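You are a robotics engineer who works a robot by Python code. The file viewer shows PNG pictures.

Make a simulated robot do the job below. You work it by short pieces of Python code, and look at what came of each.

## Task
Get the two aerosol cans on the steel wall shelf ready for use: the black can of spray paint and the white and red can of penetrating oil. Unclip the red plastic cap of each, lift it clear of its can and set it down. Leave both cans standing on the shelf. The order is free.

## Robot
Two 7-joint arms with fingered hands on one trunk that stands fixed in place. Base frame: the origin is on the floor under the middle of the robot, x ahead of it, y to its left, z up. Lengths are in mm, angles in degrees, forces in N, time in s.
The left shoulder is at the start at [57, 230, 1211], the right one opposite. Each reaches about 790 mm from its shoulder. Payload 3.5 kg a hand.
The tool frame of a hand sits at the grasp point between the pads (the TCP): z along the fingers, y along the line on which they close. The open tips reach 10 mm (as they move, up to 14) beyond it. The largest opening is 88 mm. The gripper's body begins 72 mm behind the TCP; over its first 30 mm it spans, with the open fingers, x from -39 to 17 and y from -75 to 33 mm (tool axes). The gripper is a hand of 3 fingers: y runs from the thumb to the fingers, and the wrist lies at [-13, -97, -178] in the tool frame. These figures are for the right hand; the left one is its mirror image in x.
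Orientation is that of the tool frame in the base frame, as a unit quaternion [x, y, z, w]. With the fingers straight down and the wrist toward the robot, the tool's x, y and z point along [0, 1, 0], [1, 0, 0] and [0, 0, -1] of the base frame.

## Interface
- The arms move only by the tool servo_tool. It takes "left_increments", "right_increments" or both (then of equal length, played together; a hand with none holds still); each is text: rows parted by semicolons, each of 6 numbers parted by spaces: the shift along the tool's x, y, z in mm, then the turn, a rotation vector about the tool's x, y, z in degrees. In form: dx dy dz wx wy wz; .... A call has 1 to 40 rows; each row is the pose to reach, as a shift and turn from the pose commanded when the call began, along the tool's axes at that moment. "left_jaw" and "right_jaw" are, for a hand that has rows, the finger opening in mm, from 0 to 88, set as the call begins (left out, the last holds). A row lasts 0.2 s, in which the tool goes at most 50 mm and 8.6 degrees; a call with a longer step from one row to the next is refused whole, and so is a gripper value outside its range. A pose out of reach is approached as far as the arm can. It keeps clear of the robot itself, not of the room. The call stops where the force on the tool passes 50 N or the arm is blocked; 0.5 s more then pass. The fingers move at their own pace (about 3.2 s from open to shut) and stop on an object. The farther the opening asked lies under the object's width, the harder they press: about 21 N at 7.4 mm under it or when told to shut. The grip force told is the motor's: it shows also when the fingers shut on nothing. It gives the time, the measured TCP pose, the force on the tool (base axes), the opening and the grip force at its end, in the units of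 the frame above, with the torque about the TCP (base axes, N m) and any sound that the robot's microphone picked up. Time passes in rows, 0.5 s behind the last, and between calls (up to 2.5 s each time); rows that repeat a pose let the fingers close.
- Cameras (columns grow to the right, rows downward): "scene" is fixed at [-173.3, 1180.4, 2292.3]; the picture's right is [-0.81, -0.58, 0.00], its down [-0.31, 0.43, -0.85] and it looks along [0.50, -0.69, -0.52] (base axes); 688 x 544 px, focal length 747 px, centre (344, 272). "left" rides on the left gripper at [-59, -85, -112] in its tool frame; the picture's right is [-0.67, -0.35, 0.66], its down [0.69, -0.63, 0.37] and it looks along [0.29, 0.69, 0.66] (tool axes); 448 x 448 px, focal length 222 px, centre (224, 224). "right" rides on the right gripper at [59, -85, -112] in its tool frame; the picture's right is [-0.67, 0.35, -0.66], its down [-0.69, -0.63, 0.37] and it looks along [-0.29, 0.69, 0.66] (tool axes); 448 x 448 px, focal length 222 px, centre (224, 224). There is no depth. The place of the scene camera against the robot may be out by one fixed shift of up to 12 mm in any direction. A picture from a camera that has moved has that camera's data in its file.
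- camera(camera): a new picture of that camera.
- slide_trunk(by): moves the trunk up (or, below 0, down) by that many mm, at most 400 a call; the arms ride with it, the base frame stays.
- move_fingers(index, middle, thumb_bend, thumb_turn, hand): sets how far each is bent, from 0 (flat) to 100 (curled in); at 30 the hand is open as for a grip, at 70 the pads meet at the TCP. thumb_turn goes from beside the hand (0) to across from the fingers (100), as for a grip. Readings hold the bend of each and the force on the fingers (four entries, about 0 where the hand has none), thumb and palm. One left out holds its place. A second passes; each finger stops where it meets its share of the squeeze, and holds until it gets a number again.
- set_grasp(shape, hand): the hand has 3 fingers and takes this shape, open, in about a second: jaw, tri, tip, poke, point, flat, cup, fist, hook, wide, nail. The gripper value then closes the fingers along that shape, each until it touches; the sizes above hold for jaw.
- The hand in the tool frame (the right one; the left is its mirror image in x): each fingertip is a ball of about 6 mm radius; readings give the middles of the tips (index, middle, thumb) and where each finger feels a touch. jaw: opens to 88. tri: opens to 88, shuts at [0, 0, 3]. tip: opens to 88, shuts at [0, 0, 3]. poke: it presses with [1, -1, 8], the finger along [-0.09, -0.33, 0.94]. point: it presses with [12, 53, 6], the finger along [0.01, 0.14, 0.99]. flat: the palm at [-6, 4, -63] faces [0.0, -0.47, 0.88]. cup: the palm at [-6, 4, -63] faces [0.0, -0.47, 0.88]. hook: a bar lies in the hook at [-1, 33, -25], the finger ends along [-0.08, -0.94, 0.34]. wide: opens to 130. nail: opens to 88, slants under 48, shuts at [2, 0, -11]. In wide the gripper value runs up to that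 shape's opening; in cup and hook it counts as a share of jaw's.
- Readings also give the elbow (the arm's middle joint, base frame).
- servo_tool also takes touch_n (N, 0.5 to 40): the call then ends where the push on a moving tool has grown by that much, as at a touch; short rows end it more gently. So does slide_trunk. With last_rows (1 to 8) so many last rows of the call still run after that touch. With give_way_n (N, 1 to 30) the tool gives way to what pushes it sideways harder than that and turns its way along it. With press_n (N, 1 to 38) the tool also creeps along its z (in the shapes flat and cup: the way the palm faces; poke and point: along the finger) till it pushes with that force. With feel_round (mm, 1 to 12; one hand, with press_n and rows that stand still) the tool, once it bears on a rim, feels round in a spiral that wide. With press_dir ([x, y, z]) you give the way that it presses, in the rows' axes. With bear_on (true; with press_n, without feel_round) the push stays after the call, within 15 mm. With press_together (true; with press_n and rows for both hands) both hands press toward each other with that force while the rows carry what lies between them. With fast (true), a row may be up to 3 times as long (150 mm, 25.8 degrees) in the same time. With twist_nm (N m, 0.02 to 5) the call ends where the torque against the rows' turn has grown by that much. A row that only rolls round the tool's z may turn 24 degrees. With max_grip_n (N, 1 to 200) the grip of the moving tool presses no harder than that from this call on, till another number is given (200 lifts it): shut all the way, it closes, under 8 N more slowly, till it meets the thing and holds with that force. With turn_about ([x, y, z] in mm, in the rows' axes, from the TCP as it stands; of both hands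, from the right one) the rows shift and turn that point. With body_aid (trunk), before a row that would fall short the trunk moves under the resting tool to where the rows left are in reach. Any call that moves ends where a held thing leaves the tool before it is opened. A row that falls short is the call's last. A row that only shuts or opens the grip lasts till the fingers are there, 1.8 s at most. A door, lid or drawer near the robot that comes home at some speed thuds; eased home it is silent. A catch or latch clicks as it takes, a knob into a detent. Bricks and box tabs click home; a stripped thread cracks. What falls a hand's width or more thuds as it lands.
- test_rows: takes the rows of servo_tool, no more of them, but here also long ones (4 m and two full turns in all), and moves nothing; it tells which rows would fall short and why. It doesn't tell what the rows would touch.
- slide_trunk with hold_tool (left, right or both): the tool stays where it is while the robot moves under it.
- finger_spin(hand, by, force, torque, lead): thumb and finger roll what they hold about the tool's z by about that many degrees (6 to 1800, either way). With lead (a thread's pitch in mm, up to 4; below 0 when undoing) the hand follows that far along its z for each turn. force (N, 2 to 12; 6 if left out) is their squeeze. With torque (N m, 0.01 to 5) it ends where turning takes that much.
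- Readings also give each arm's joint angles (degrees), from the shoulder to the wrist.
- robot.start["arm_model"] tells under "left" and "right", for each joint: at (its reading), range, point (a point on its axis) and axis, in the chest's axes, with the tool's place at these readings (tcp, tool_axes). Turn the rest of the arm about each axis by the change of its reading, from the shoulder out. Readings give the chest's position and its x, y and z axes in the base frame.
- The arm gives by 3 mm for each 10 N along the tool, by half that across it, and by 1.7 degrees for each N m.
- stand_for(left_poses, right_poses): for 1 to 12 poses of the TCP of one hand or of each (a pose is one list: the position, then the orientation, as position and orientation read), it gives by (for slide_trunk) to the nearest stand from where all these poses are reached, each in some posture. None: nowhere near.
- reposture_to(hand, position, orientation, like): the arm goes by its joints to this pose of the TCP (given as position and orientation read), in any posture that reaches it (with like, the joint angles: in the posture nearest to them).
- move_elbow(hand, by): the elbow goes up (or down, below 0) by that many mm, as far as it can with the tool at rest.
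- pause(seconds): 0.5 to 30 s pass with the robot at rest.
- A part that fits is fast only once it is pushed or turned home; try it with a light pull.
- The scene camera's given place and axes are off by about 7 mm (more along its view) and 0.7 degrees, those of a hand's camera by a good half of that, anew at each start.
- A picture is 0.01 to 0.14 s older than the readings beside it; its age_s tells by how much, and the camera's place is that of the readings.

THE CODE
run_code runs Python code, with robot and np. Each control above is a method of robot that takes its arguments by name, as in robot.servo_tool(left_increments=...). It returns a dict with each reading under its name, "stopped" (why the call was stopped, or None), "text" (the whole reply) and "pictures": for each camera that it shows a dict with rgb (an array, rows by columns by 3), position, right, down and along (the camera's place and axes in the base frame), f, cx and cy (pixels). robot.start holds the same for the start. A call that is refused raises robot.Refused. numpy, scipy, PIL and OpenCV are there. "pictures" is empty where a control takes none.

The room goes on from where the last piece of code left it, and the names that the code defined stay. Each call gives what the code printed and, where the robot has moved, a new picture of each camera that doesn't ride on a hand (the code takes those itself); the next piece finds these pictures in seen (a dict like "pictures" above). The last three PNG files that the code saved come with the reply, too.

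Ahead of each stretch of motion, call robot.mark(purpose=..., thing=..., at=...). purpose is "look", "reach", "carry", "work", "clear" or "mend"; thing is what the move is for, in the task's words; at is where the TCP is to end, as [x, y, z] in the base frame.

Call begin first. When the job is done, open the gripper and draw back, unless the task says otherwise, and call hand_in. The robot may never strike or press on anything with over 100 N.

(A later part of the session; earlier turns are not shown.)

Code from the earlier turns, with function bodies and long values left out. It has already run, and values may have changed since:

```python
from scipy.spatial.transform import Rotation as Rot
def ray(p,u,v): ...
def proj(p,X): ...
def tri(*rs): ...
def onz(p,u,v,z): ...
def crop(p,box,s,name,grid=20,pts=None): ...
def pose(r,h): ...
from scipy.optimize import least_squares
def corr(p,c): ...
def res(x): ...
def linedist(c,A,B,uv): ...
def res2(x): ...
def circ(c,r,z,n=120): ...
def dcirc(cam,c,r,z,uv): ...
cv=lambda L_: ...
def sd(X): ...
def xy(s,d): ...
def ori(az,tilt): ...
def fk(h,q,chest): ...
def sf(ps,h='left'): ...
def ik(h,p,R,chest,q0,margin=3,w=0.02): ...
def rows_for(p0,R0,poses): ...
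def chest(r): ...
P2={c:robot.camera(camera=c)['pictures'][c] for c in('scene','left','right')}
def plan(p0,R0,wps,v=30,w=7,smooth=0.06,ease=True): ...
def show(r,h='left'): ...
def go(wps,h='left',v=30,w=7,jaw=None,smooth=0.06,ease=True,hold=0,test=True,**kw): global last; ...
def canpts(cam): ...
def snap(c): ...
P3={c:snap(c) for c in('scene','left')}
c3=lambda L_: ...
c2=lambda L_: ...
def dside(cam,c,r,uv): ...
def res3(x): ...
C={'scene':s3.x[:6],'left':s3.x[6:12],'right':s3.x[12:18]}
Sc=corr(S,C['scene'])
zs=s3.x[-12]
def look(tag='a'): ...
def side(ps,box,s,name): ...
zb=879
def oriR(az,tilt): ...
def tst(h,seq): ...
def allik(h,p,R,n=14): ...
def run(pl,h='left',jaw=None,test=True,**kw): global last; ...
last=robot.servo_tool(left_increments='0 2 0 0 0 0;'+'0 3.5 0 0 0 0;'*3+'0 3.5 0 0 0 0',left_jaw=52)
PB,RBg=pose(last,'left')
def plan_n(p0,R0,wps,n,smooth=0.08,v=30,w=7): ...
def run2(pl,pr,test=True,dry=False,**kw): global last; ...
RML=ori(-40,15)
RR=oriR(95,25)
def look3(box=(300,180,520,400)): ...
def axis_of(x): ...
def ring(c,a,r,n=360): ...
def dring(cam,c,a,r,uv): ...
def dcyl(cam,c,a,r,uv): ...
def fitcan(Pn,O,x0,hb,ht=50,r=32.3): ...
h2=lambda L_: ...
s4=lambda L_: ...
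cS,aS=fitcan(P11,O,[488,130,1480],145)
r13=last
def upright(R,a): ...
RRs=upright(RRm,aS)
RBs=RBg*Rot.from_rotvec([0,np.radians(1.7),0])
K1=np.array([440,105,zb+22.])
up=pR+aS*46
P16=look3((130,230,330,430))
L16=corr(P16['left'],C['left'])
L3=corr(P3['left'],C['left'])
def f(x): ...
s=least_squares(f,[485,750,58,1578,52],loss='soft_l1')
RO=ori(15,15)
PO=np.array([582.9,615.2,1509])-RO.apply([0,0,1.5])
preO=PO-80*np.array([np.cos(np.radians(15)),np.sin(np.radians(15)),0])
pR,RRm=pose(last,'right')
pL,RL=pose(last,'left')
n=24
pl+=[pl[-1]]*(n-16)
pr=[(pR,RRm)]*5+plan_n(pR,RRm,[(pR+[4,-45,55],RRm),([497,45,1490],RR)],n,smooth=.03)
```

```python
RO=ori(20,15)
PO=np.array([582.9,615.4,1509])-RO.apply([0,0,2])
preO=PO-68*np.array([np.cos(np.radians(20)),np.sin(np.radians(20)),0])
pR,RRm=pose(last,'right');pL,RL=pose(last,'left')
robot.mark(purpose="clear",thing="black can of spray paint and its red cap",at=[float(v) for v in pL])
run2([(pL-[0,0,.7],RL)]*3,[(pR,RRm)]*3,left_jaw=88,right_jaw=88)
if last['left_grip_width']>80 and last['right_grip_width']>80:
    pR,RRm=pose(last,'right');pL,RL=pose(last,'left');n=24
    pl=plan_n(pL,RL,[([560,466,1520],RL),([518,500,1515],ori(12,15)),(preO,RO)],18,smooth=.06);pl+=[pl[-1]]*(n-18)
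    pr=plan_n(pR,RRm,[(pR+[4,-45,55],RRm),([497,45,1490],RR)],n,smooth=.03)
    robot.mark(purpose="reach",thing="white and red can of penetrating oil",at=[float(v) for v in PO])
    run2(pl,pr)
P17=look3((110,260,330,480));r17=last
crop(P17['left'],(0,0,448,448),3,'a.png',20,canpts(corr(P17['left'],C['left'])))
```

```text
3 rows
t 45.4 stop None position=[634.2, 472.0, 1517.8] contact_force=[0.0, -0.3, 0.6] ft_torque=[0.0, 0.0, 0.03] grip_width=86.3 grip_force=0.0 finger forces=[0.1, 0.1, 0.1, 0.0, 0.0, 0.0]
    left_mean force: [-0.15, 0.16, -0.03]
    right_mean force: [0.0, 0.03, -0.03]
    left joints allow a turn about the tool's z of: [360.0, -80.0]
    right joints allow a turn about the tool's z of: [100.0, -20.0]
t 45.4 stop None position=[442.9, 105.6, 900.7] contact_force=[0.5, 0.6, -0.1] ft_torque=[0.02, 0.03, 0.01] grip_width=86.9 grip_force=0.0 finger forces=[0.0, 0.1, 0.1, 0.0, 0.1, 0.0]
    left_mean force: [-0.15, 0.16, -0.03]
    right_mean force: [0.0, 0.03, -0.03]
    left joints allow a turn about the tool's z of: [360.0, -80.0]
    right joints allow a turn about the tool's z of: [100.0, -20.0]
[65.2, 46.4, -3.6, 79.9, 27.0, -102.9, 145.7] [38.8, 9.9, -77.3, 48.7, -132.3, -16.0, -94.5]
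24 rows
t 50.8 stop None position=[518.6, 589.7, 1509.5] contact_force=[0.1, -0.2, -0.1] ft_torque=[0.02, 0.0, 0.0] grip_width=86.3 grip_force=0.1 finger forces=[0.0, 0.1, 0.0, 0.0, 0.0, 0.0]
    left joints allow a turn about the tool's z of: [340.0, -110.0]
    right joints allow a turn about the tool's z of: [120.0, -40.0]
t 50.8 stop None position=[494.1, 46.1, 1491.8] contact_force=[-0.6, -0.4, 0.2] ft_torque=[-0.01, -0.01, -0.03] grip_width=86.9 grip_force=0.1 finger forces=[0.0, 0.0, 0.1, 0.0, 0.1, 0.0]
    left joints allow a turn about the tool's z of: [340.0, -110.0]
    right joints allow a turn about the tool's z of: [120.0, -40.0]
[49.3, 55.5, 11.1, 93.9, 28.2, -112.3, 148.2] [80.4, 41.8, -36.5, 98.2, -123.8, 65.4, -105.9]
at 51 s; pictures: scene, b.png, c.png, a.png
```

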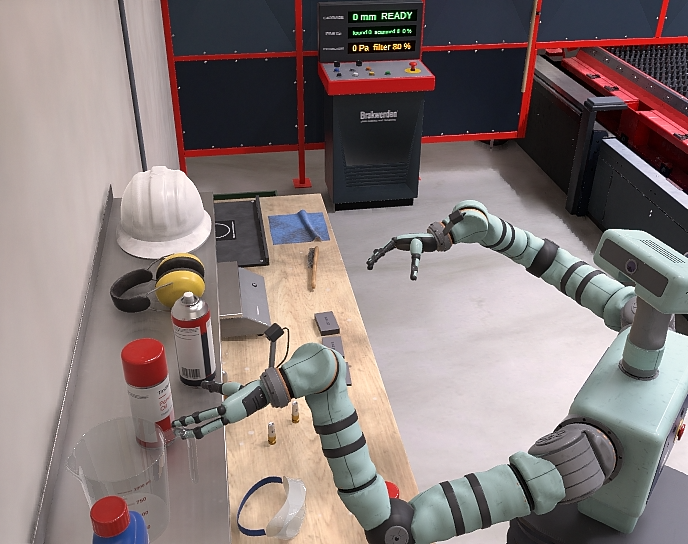

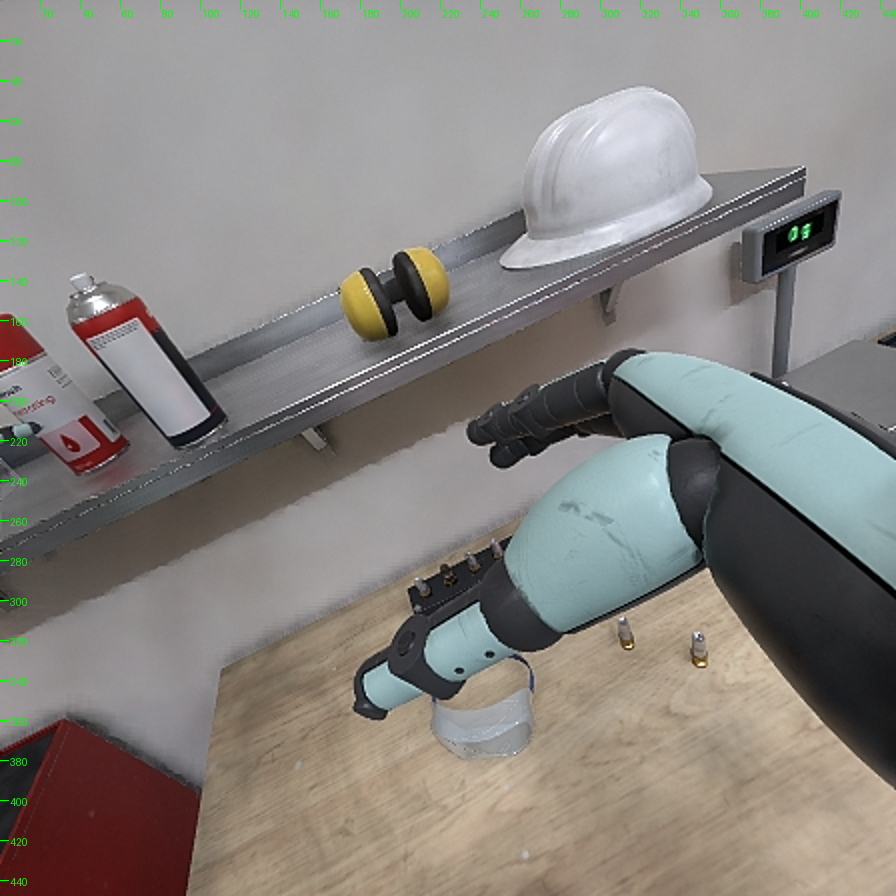

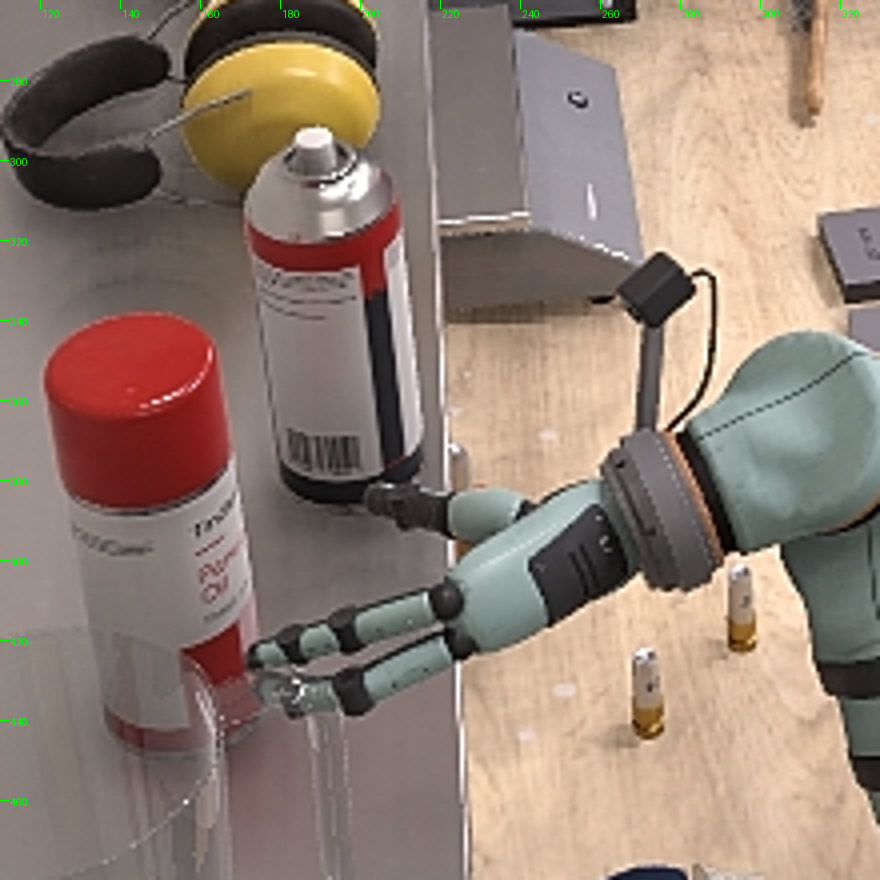

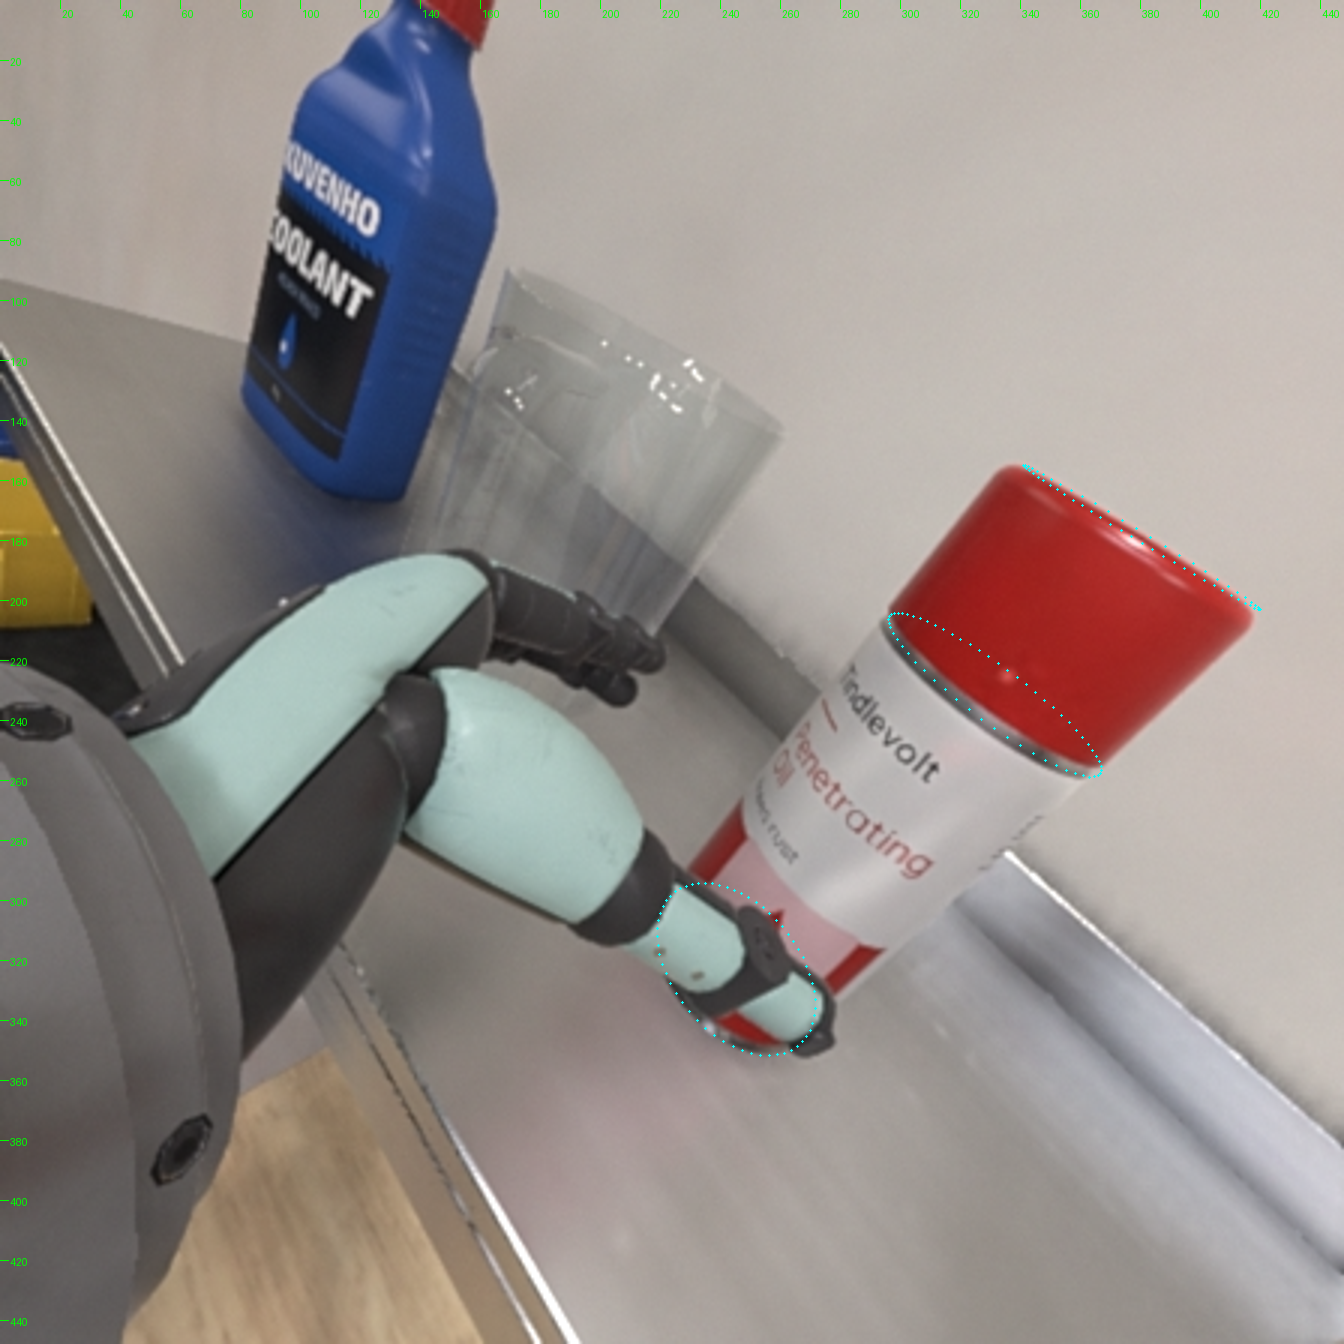

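```python
PO=np.array([583.2,616.2,1510])-RO.apply([0,0,2])
robot.mark(purpose="reach",thing="white and red can of penetrating oil",at=[float(v) for v in PO])
go([(PO,RO)],v=17)
if max(last['left_finger forces'])<1:
    run([(PO,RO)]*5,jaw=52);print(last['left_fingertips'])
POg,ROg=pose(last,'left')
P18=look();r18=last
```

```text
6 rows
t 52.4 stop None position=[580.3, 616.0, 1509.5] contact_force=[-0.6, -0.1, 1.1] ft_torque=[-0.01, 0.0, -0.01] grip_width=86.3 grip_force=0.0 finger forces=[0.1, 0.0, 0.0, 0.0, 0.0, 0.0]
    left joints allow a turn about the tool's z of: [200.0, -70.0]
5 rows
t 53.5 stop stopped in row 5 (left hand): the held thing left the tool; the commanded pose is now the measured one position=[581.3, 616.8, 1509.2] contact_force=[1.0, -0.3, -0.5] ft_torque=[0.01, 0.01, 0.03] grip_width=70.2 grip_force=10.4 finger forces=[3.7, 1.5, 0.0, 0.0, 4.8, 0.0]
    left_mean force: [0.29, 0.49, -0.14]
    left_touch: [[-4.4, 32.5, 3.1], [9.1, 32.6, 5.2], [0.2, -32.4, -0.1]]
    right_mean force: [0.07, -0.13, 0.12]
    left joints allow a turn about the tool's z of: [200.0, -70.0]
    stopped in row 5 (left hand): the held thing left the tool; the commanded pose is now the measured one
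[[-5.0, 36.8, 4.9], [9.1, 37.0, 2.8], [0.6, -37.9, 4.6]]
at 53 s; pictures: scene, a.png, b.png
```

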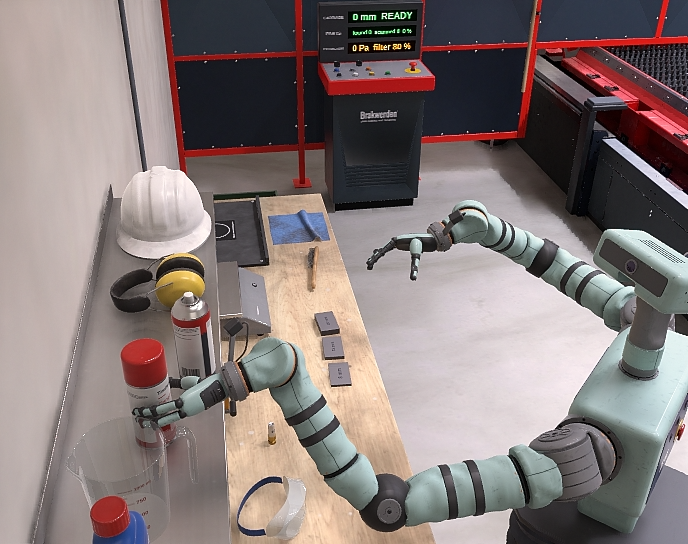

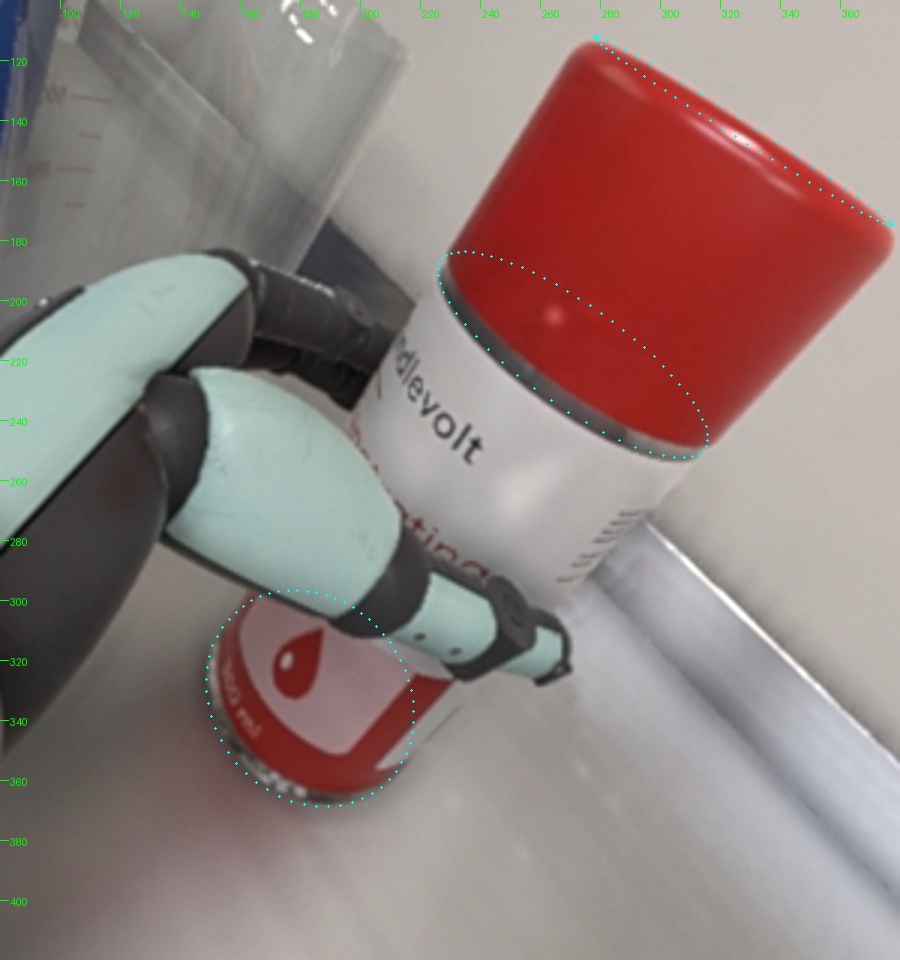

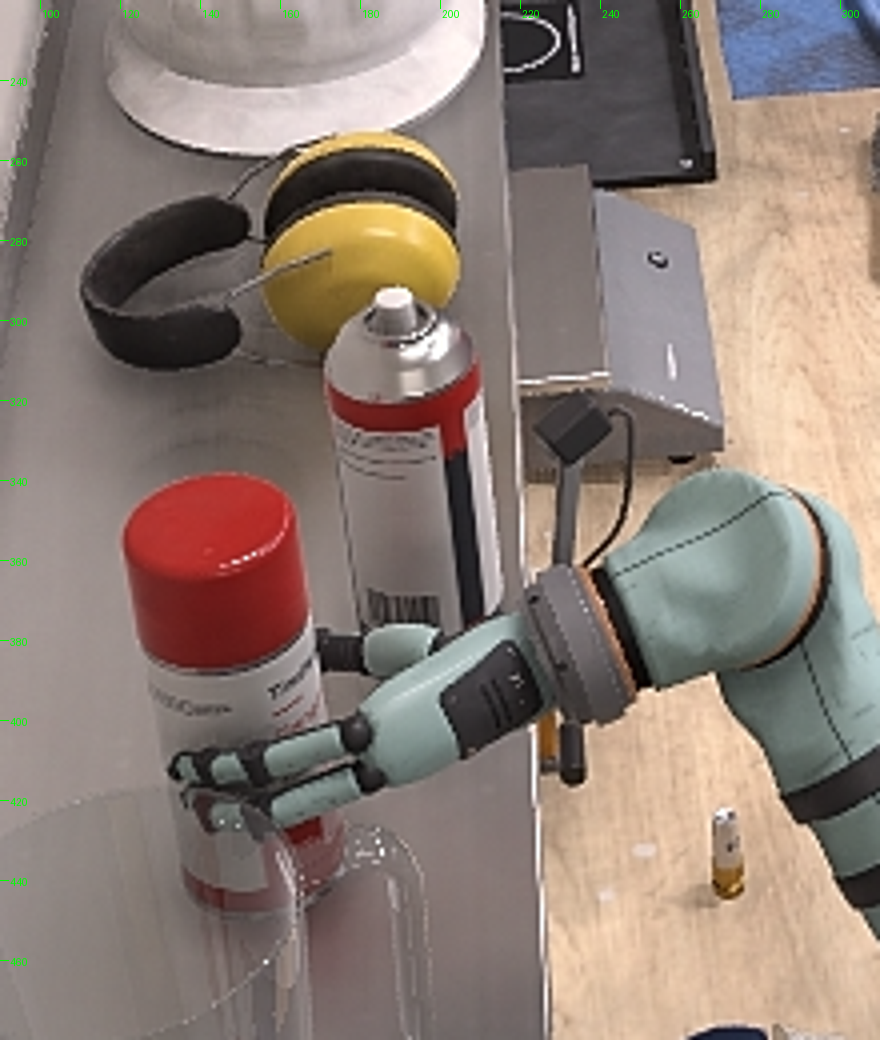

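```python
last=robot.servo_tool(left_increments='0 0 0 0 0 0',left_jaw=50);show(last);print(last['left_fingertips'])
POg,ROg=pose(last,'left')
P18=look();r18=last
```

```text
t 54.2 stop None position=[581.4, 616.9, 1509.1] contact_force=[0.7, 0.8, 0.1] ft_torque=[0.03, 0.0, 0.01] grip_width=66.1 grip_force=15.8 finger forces=[8.5, 3.7, 0.0, 0.0, 11.8, 0.1]
    left_mean force: [0.78, 0.5, 0.55]
    left_touch: [[-4.7, 32.8, 1.9], [9.2, 32.2, 4.5], [-0.3, -34.7, 1.2]]
    right_mean force: [-0.26, -0.08, -0.43]
    left joints allow a turn about the tool's z of: [200.0, -70.0]
[[-4.8, 35.2, 3.4], [8.7, 36.1, 4.4], [0.0, -37.9, 3.1]]
at 54 s; pictures: scene, a.png, b.png
```

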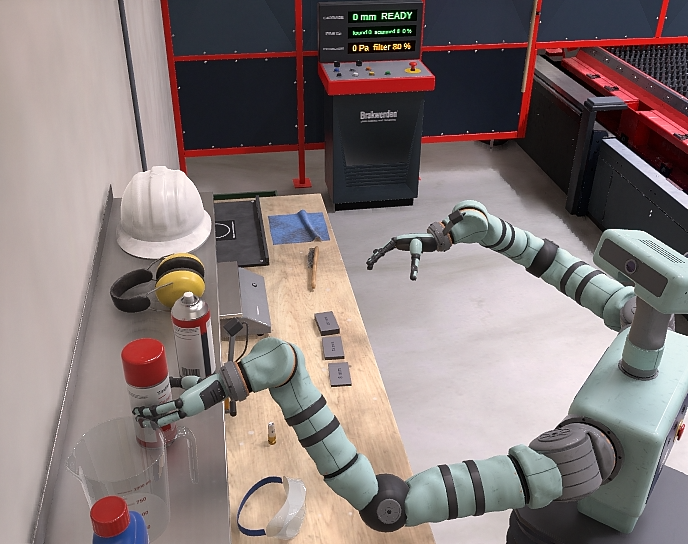

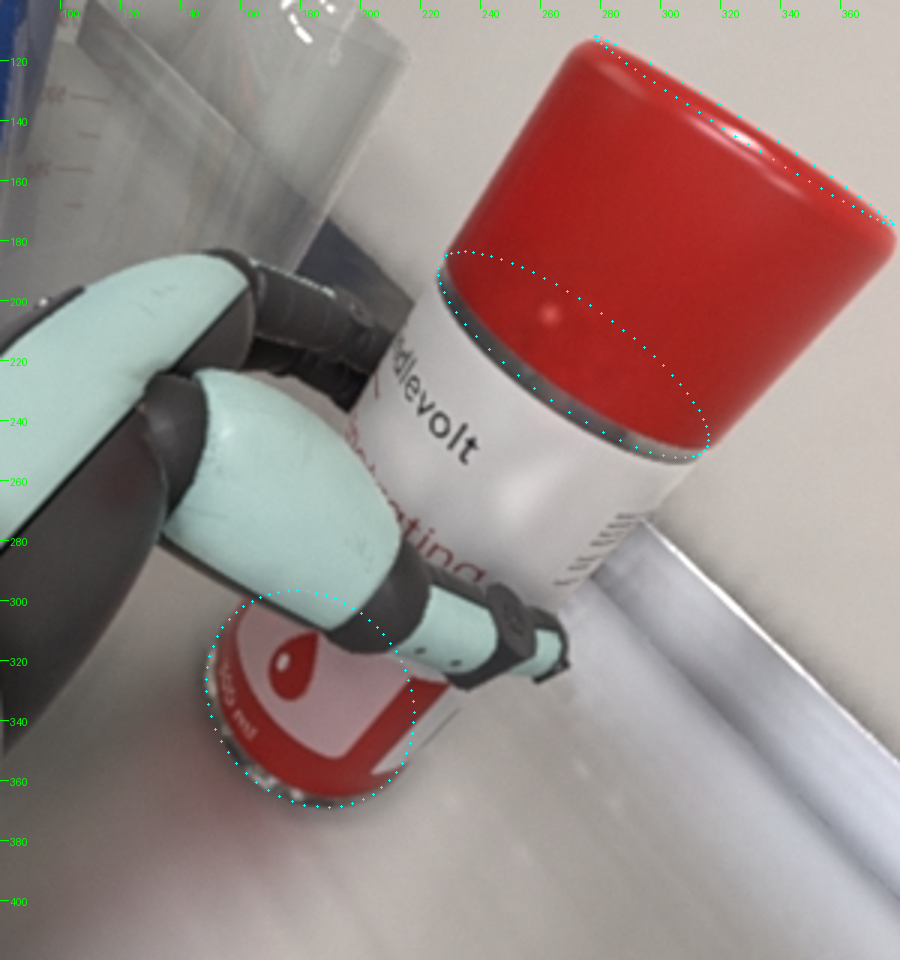

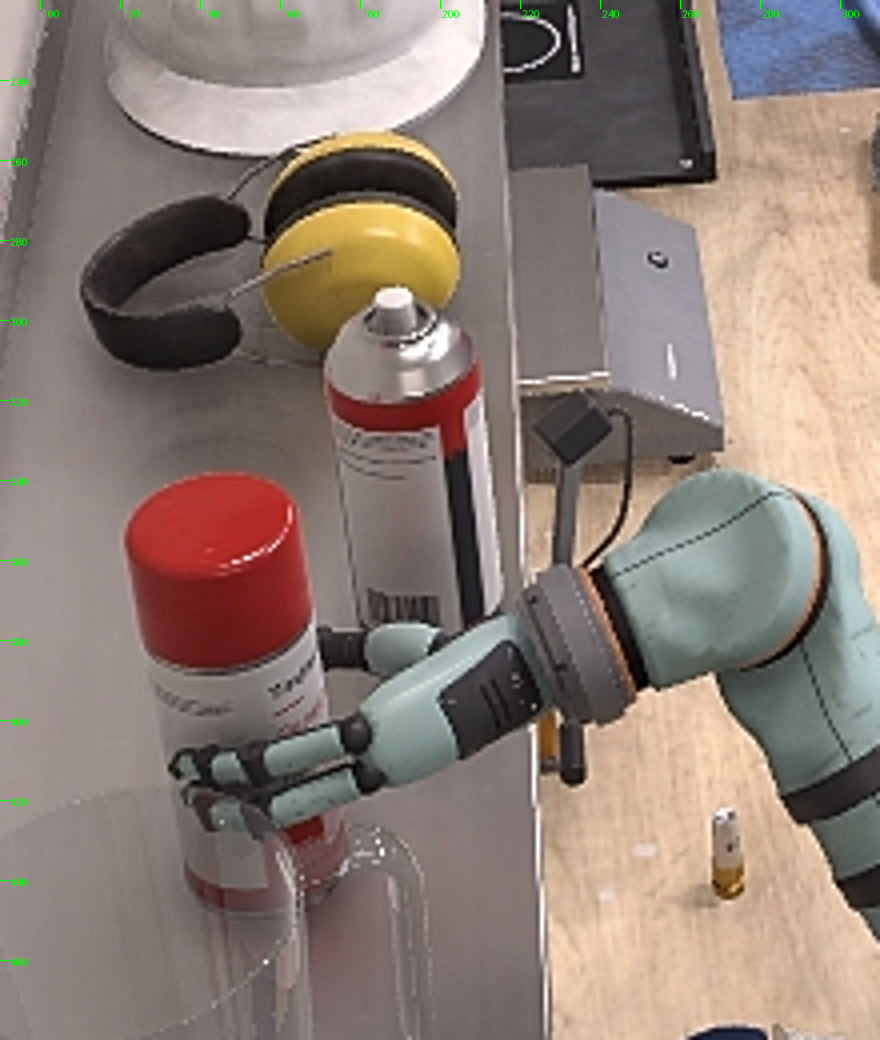

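```python
ML2=np.array([490,130,1422.])
robot.mark(purpose="carry",thing="white and red can of penetrating oil, to where the other hand can unclip its cap",at=[float(v) for v in ML2])
go([(POg+[-2,-1,14],ROg)],v=7)
if last['stopped'] is None and last['left_grip_force']>17 and last['left_contact_force'][2]<-1.2 and last['left_grip_width']>60:
    pL,RL=pose(last,'left')
    run(plan_n(pL,RL,[([505,560,1530],ori(16,15)),([490,420,1525],ori(-2,15)),(ML2,RML)],26,smooth=.05))
P19=look3();r19=last
```

```text
4 rows
t 55.5 stop None position=[578.8, 615.6, 1524.2] contact_force=[-0.5, 0.3, -3.5] ft_torque=[0.01, -0.02, 0.0] grip_width=62.8 grip_force=20.7 finger forces=[11.7, 5.9, 0.1, 0.0, 17.8, 0.0]
    left_touch: [[-4.7, 32.0, 2.1], [8.8, 31.6, 2.9], [0.6, -33.4, 0.3]]
    left joints allow a turn about the tool's z of: [200.0, -70.0]
26 rows
t 61.7 stop None position=[491.9, 130.5, 1422.6] contact_force=[0.4, -0.4, -3.4] ft_torque=[-0.01, 0.0, 0.0] grip_width=63.1 grip_force=20.5 finger forces=[11.9, 5.9, 0.0, 0.0, 18.0, 0.0]
    left_touch: [[-4.8, 32.1, 2.9], [9.2, 32.2, 2.6], [0.6, -33.7, 1.2]]
    left joints allow a turn about the tool's z of: [340.0, -30.0]
at 62 s; pictures: scene, a.png, b.png, c.png
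```

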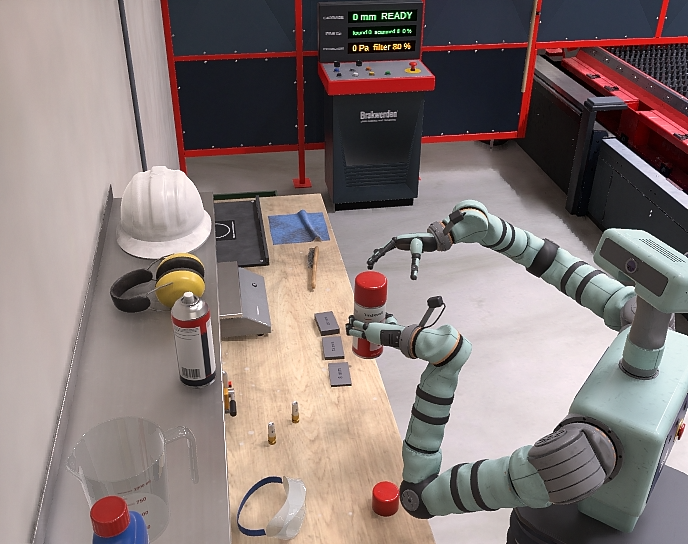

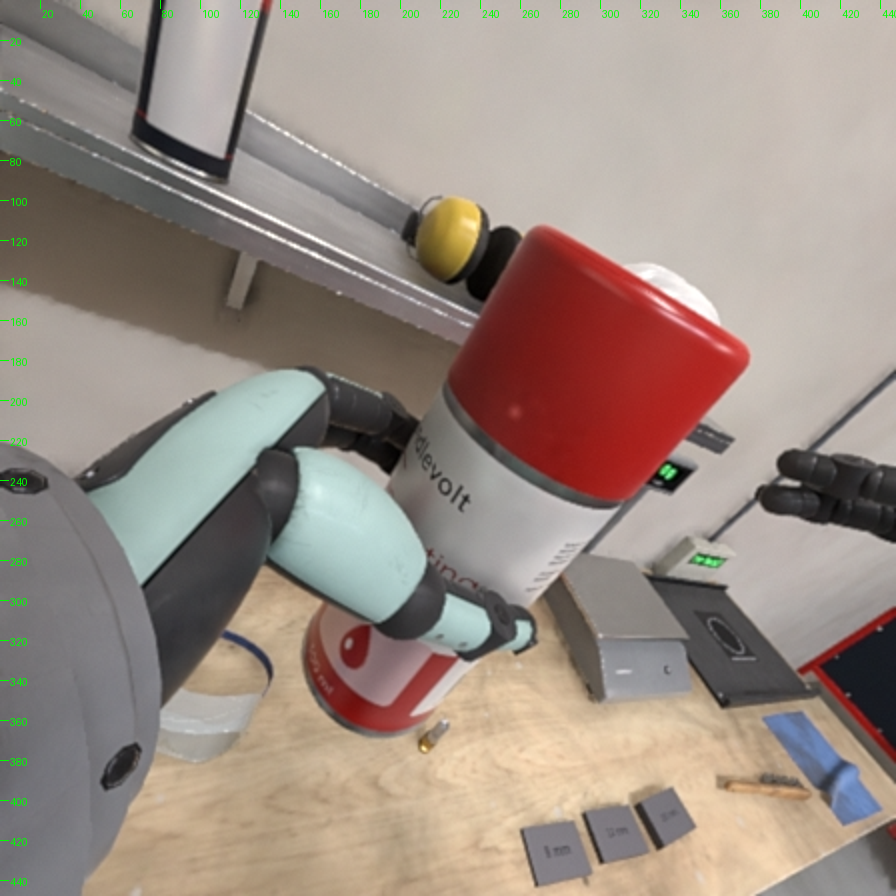

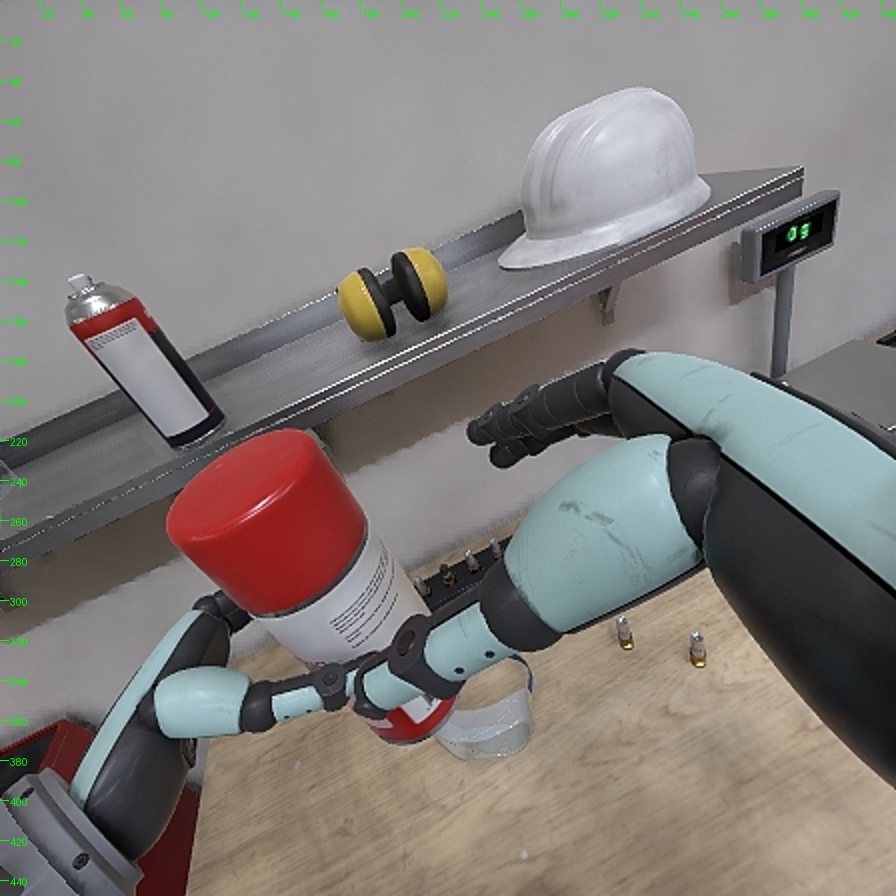

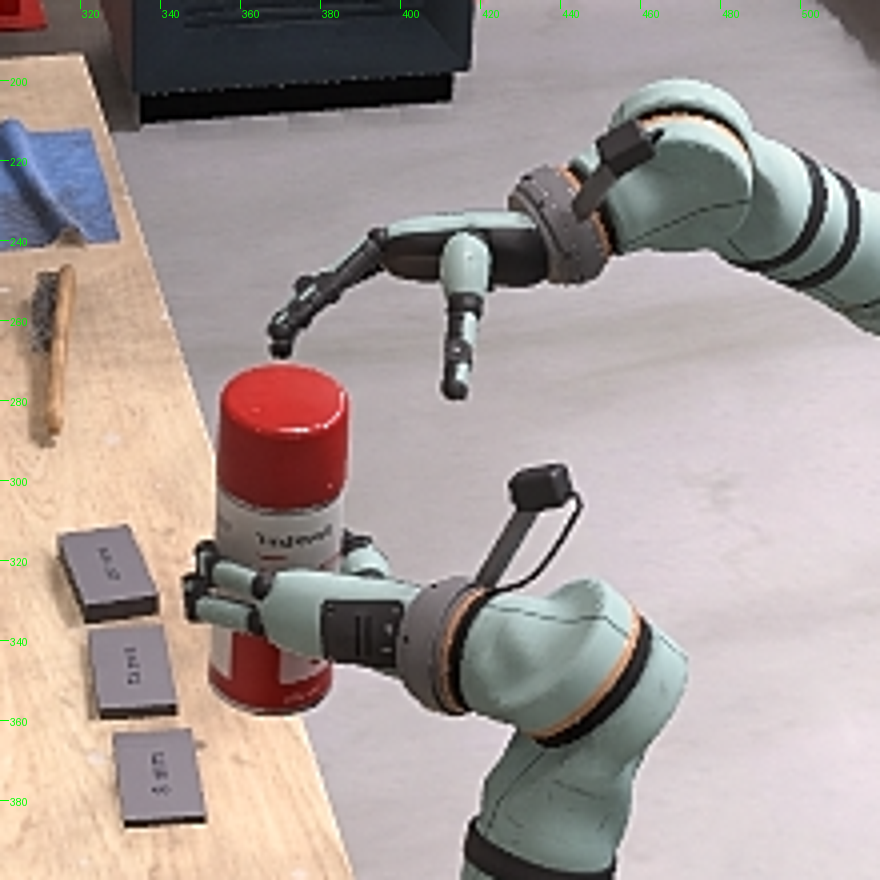

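```python
O=[('left','side',h2([(510,265),(480,322),(455,372),(730,388),(690,434),(650,478),(420,432),(575,555),(445,698)])),('left','seam',h2([(463,422),(500,458),(550,488),(590,502)])),('left','base',h2([(305,680),(338,724),(380,737)])),
('right','side',h2([(185,556),(225,594),(325,452),(355,502),(405,572),(290,648)])),('right','seam',h2([(280,614),(320,594),(355,560)])),('right','top',h2([(200,468),(250,437)])),('right','base',h2([(402,744),(435,732)])),
('scene','side',s4([(219,430),(217,490),(210,660),(349,430),(346,480),(333,670)])),('scene','seam',s4([(245,503),(280,511),(315,509)])),('scene','top',s4([(250,369),(285,364),(320,371)])),('scene','base',s4([(235,706),(272,715),(305,709)]))]
cS2,aS2=fitcan(P19,O,[492,130,1470],127,47)
pL,RL=pose(last,'left');print('in left tool',RL.inv().apply(cS2-pL),RL.inv().apply(aS2))
print('offset used before',pose(r13,'right')[0]-(cS+aS*20))
```

```text
[ 488.96  129.62 1470.41] [-1.21  0.32] [-0.2 -0.9 -2.2 -1.2 -0.5 -0.2 -1.7 -1.4 -0.4  0.4  0.7 -0.3 -1.5  0.3  0.1 -0.7  1.1  1.3  0.3 -0.9  0.7 -0.8  1.   0.5  1.   1.7  1.3  1.4  1.8
 -0.1 -0.2 -0.1 -0.3 -0.2 -0.2 -0.4 -0.5  0.  -0.  -0.1 -0.1 -0.1 -0.  -0.2]
in left tool [-45.76  -2.35 -13.97] [-0.96 -0.   -0.28]
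offset used before [ 2.23 -3.58  1.22]
at 62 s; pictures: none, as the robot has not moved
```

```python
GR2=cS2+aS2*20+[2.2,-3.0,1.0]
robot.mark(purpose="reach",thing="red cap of the can of penetrating oil",at=[float(v) for v in GR2])
go([(GR2,RR)],h='right',v=18)
if max(last['right_finger forces'])<1 and last['stopped'] is None:
    run([(GR2,RR)]*6,h='right',jaw=52);show(last,'left');print(GR2,last['right_fingertips'])
P20=look3((320,210,480,370));r20=last
```

```text
7 rows
t 63.5 stop None position=[492.4, 129.3, 1493.3] contact_force=[-0.1, 0.2, 0.9] ft_torque=[0.0, 0.03, 0.03] grip_width=86.9 grip_force=0.1 finger forces=[0.1, 0.0, 0.1, 0.0, 0.2, 0.0]
    left_touch: [[-5.6, 32.5, 1.6], [9.0, 32.8, 3.5], [1.6, -33.8, 1.0]]
    right joints allow a turn about the tool's z of: [90.0, -40.0]
6 rows
t 65.0 stop None position=[490.2, 126.4, 1492.1] contact_force=[1.6, 0.4, 0.7] ft_torque=[0.01, -0.07, -0.07] grip_width=66.9 grip_force=21.4 finger forces=[12.4, 5.0, 0.1, 0.1, 15.7, 0.0]
    left_mean force: [-1.13, -0.3, -3.14]
    left_touch: [[-3.9, 32.4, 2.3], [8.9, 32.6, 3.0], [1.6, -34.1, 0.6]]
    right_mean force: [0.76, 0.22, 0.43]
    right_touch: [[5.0, 31.0, 3.8], [-8.9, 31.8, 4.2], [-0.5, -33.4, 1.9]]
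    right joints allow a turn about the tool's z of: [100.0, -40.0]
t 65.0 stop None position=[491.4, 131.4, 1422.4] contact_force=[-1.4, -0.1, -3.0] ft_torque=[0.02, -0.07, 0.07] grip_width=63.8 grip_force=20.9 finger forces=[11.9, 5.3, 0.0, 0.0, 18.9, 0.0]
    left_mean force: [-1.13, -0.3, -3.14]
    left_touch: [[-3.9, 32.4, 2.3], [8.9, 32.6, 3.0], [1.6, -34.1, 0.6]]
    right_mean force: [0.76, 0.22, 0.43]
    right_touch: [[5.0, 31.0, 3.8], [-8.9, 31.8, 4.2], [-0.5, -33.4, 1.9]]
    right joints allow a turn about the tool's z of: [100.0, -40.0]
[ 490.74  126.73 1491.4 ] [[4.8, 34.2, 4.3], [-9.5, 36.1, 3.2], [-1.8, -36.4, 4.3]]
at 65 s; pictures: scene, a.png, b.png, c.png
```

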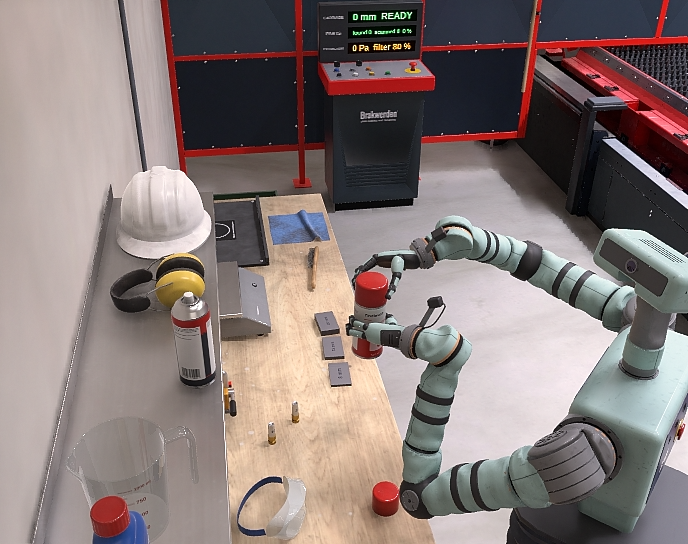

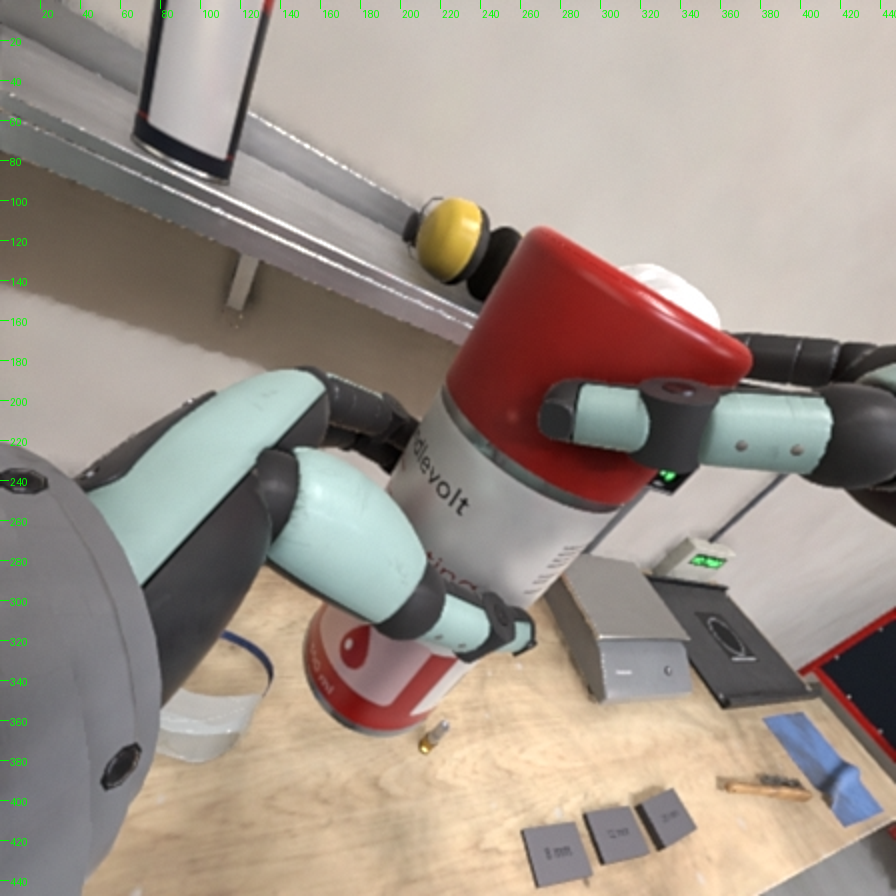

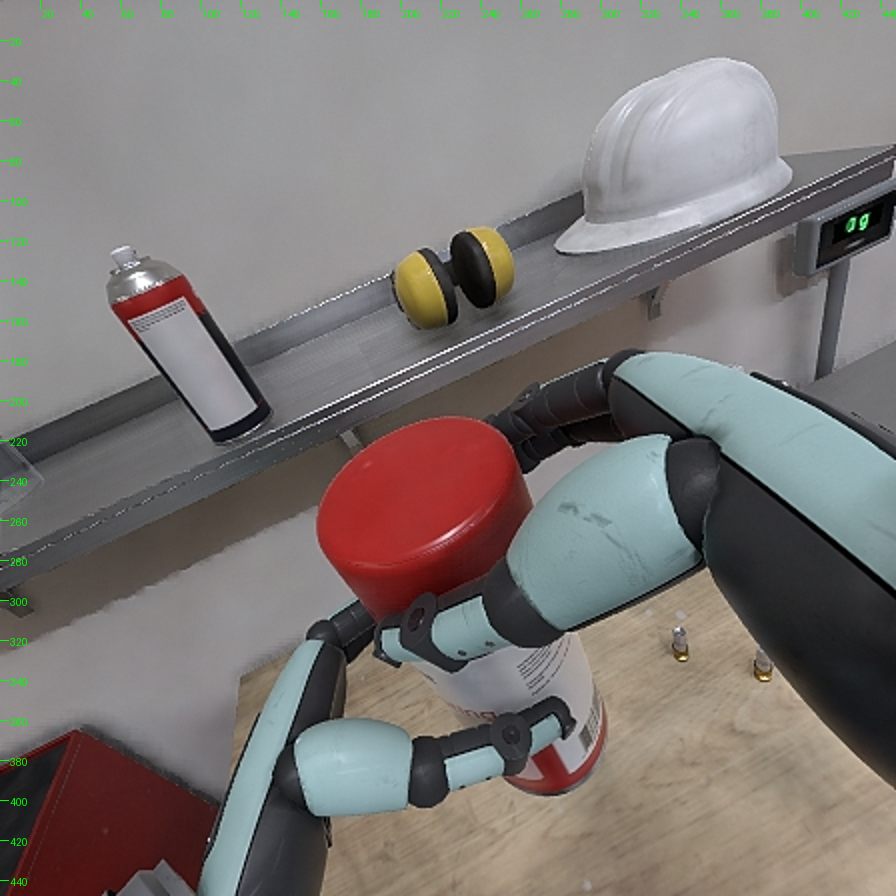

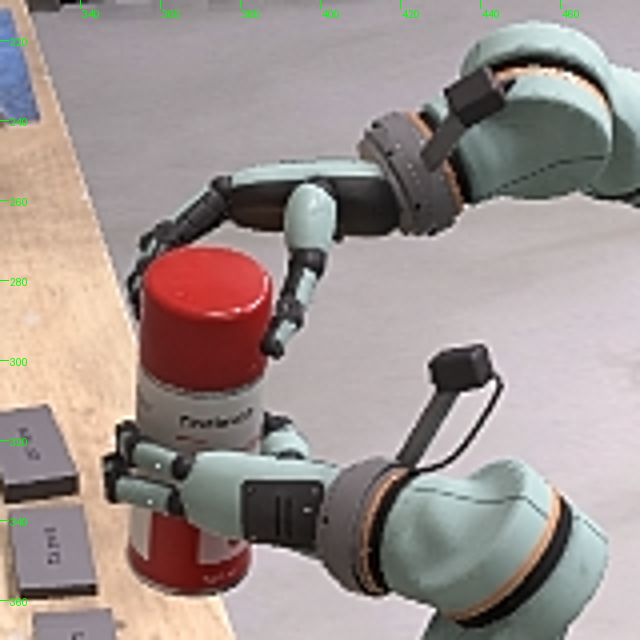

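```python
pR,RRm=pose(last,'right')
robot.mark(purpose="work",thing="red cap of the can of penetrating oil",at=[float(v) for v in pR+aS2*16])
run([(pR+aS2*16,RRm)],h='right');show(last,'left')
P21=look3((320,210,480,370));r21=last
```

```text
1 rows
t 66.3 stop None position=[489.5, 125.5, 1506.6] contact_force=[-0.9, 0.5, -0.5] ft_torque=[0.01, -0.03, -0.01] grip_width=66.6 grip_force=21.2 finger forces=[11.7, 4.4, 0.0, 0.0, 16.1, 0.1]
    left_touch: [[-4.1, 32.5, 2.0], [9.0, 31.2, 3.2], [-0.2, -33.4, 0.9]]
    right_touch: [[4.3, 31.1, 3.9], [-9.1, 31.2, 3.6], [-0.8, -33.6, 2.6]]
    right joints allow a turn about the tool's z of: [90.0, -50.0]
    heard: pop
t 66.3 stop None position=[491.6, 131.5, 1422.5] contact_force=[-0.8, -0.1, -3.4] ft_torque=[0.03, -0.01, 0.01] grip_width=64.0 grip_force=21.4 finger forces=[12.4, 5.8, 0.0, 0.0, 18.4, 0.0]
    left_touch: [[-4.1, 32.5, 2.0], [9.0, 31.2, 3.2], [-0.2, -33.4, 0.9]]
    right_touch: [[4.3, 31.1, 3.9], [-9.1, 31.2, 3.6], [-0.8, -33.6, 2.6]]
    right joints allow a turn about the tool's z of: [90.0, -50.0]
    heard: pop
at 66 s; pictures: scene, a.png, b.png, c.png
```

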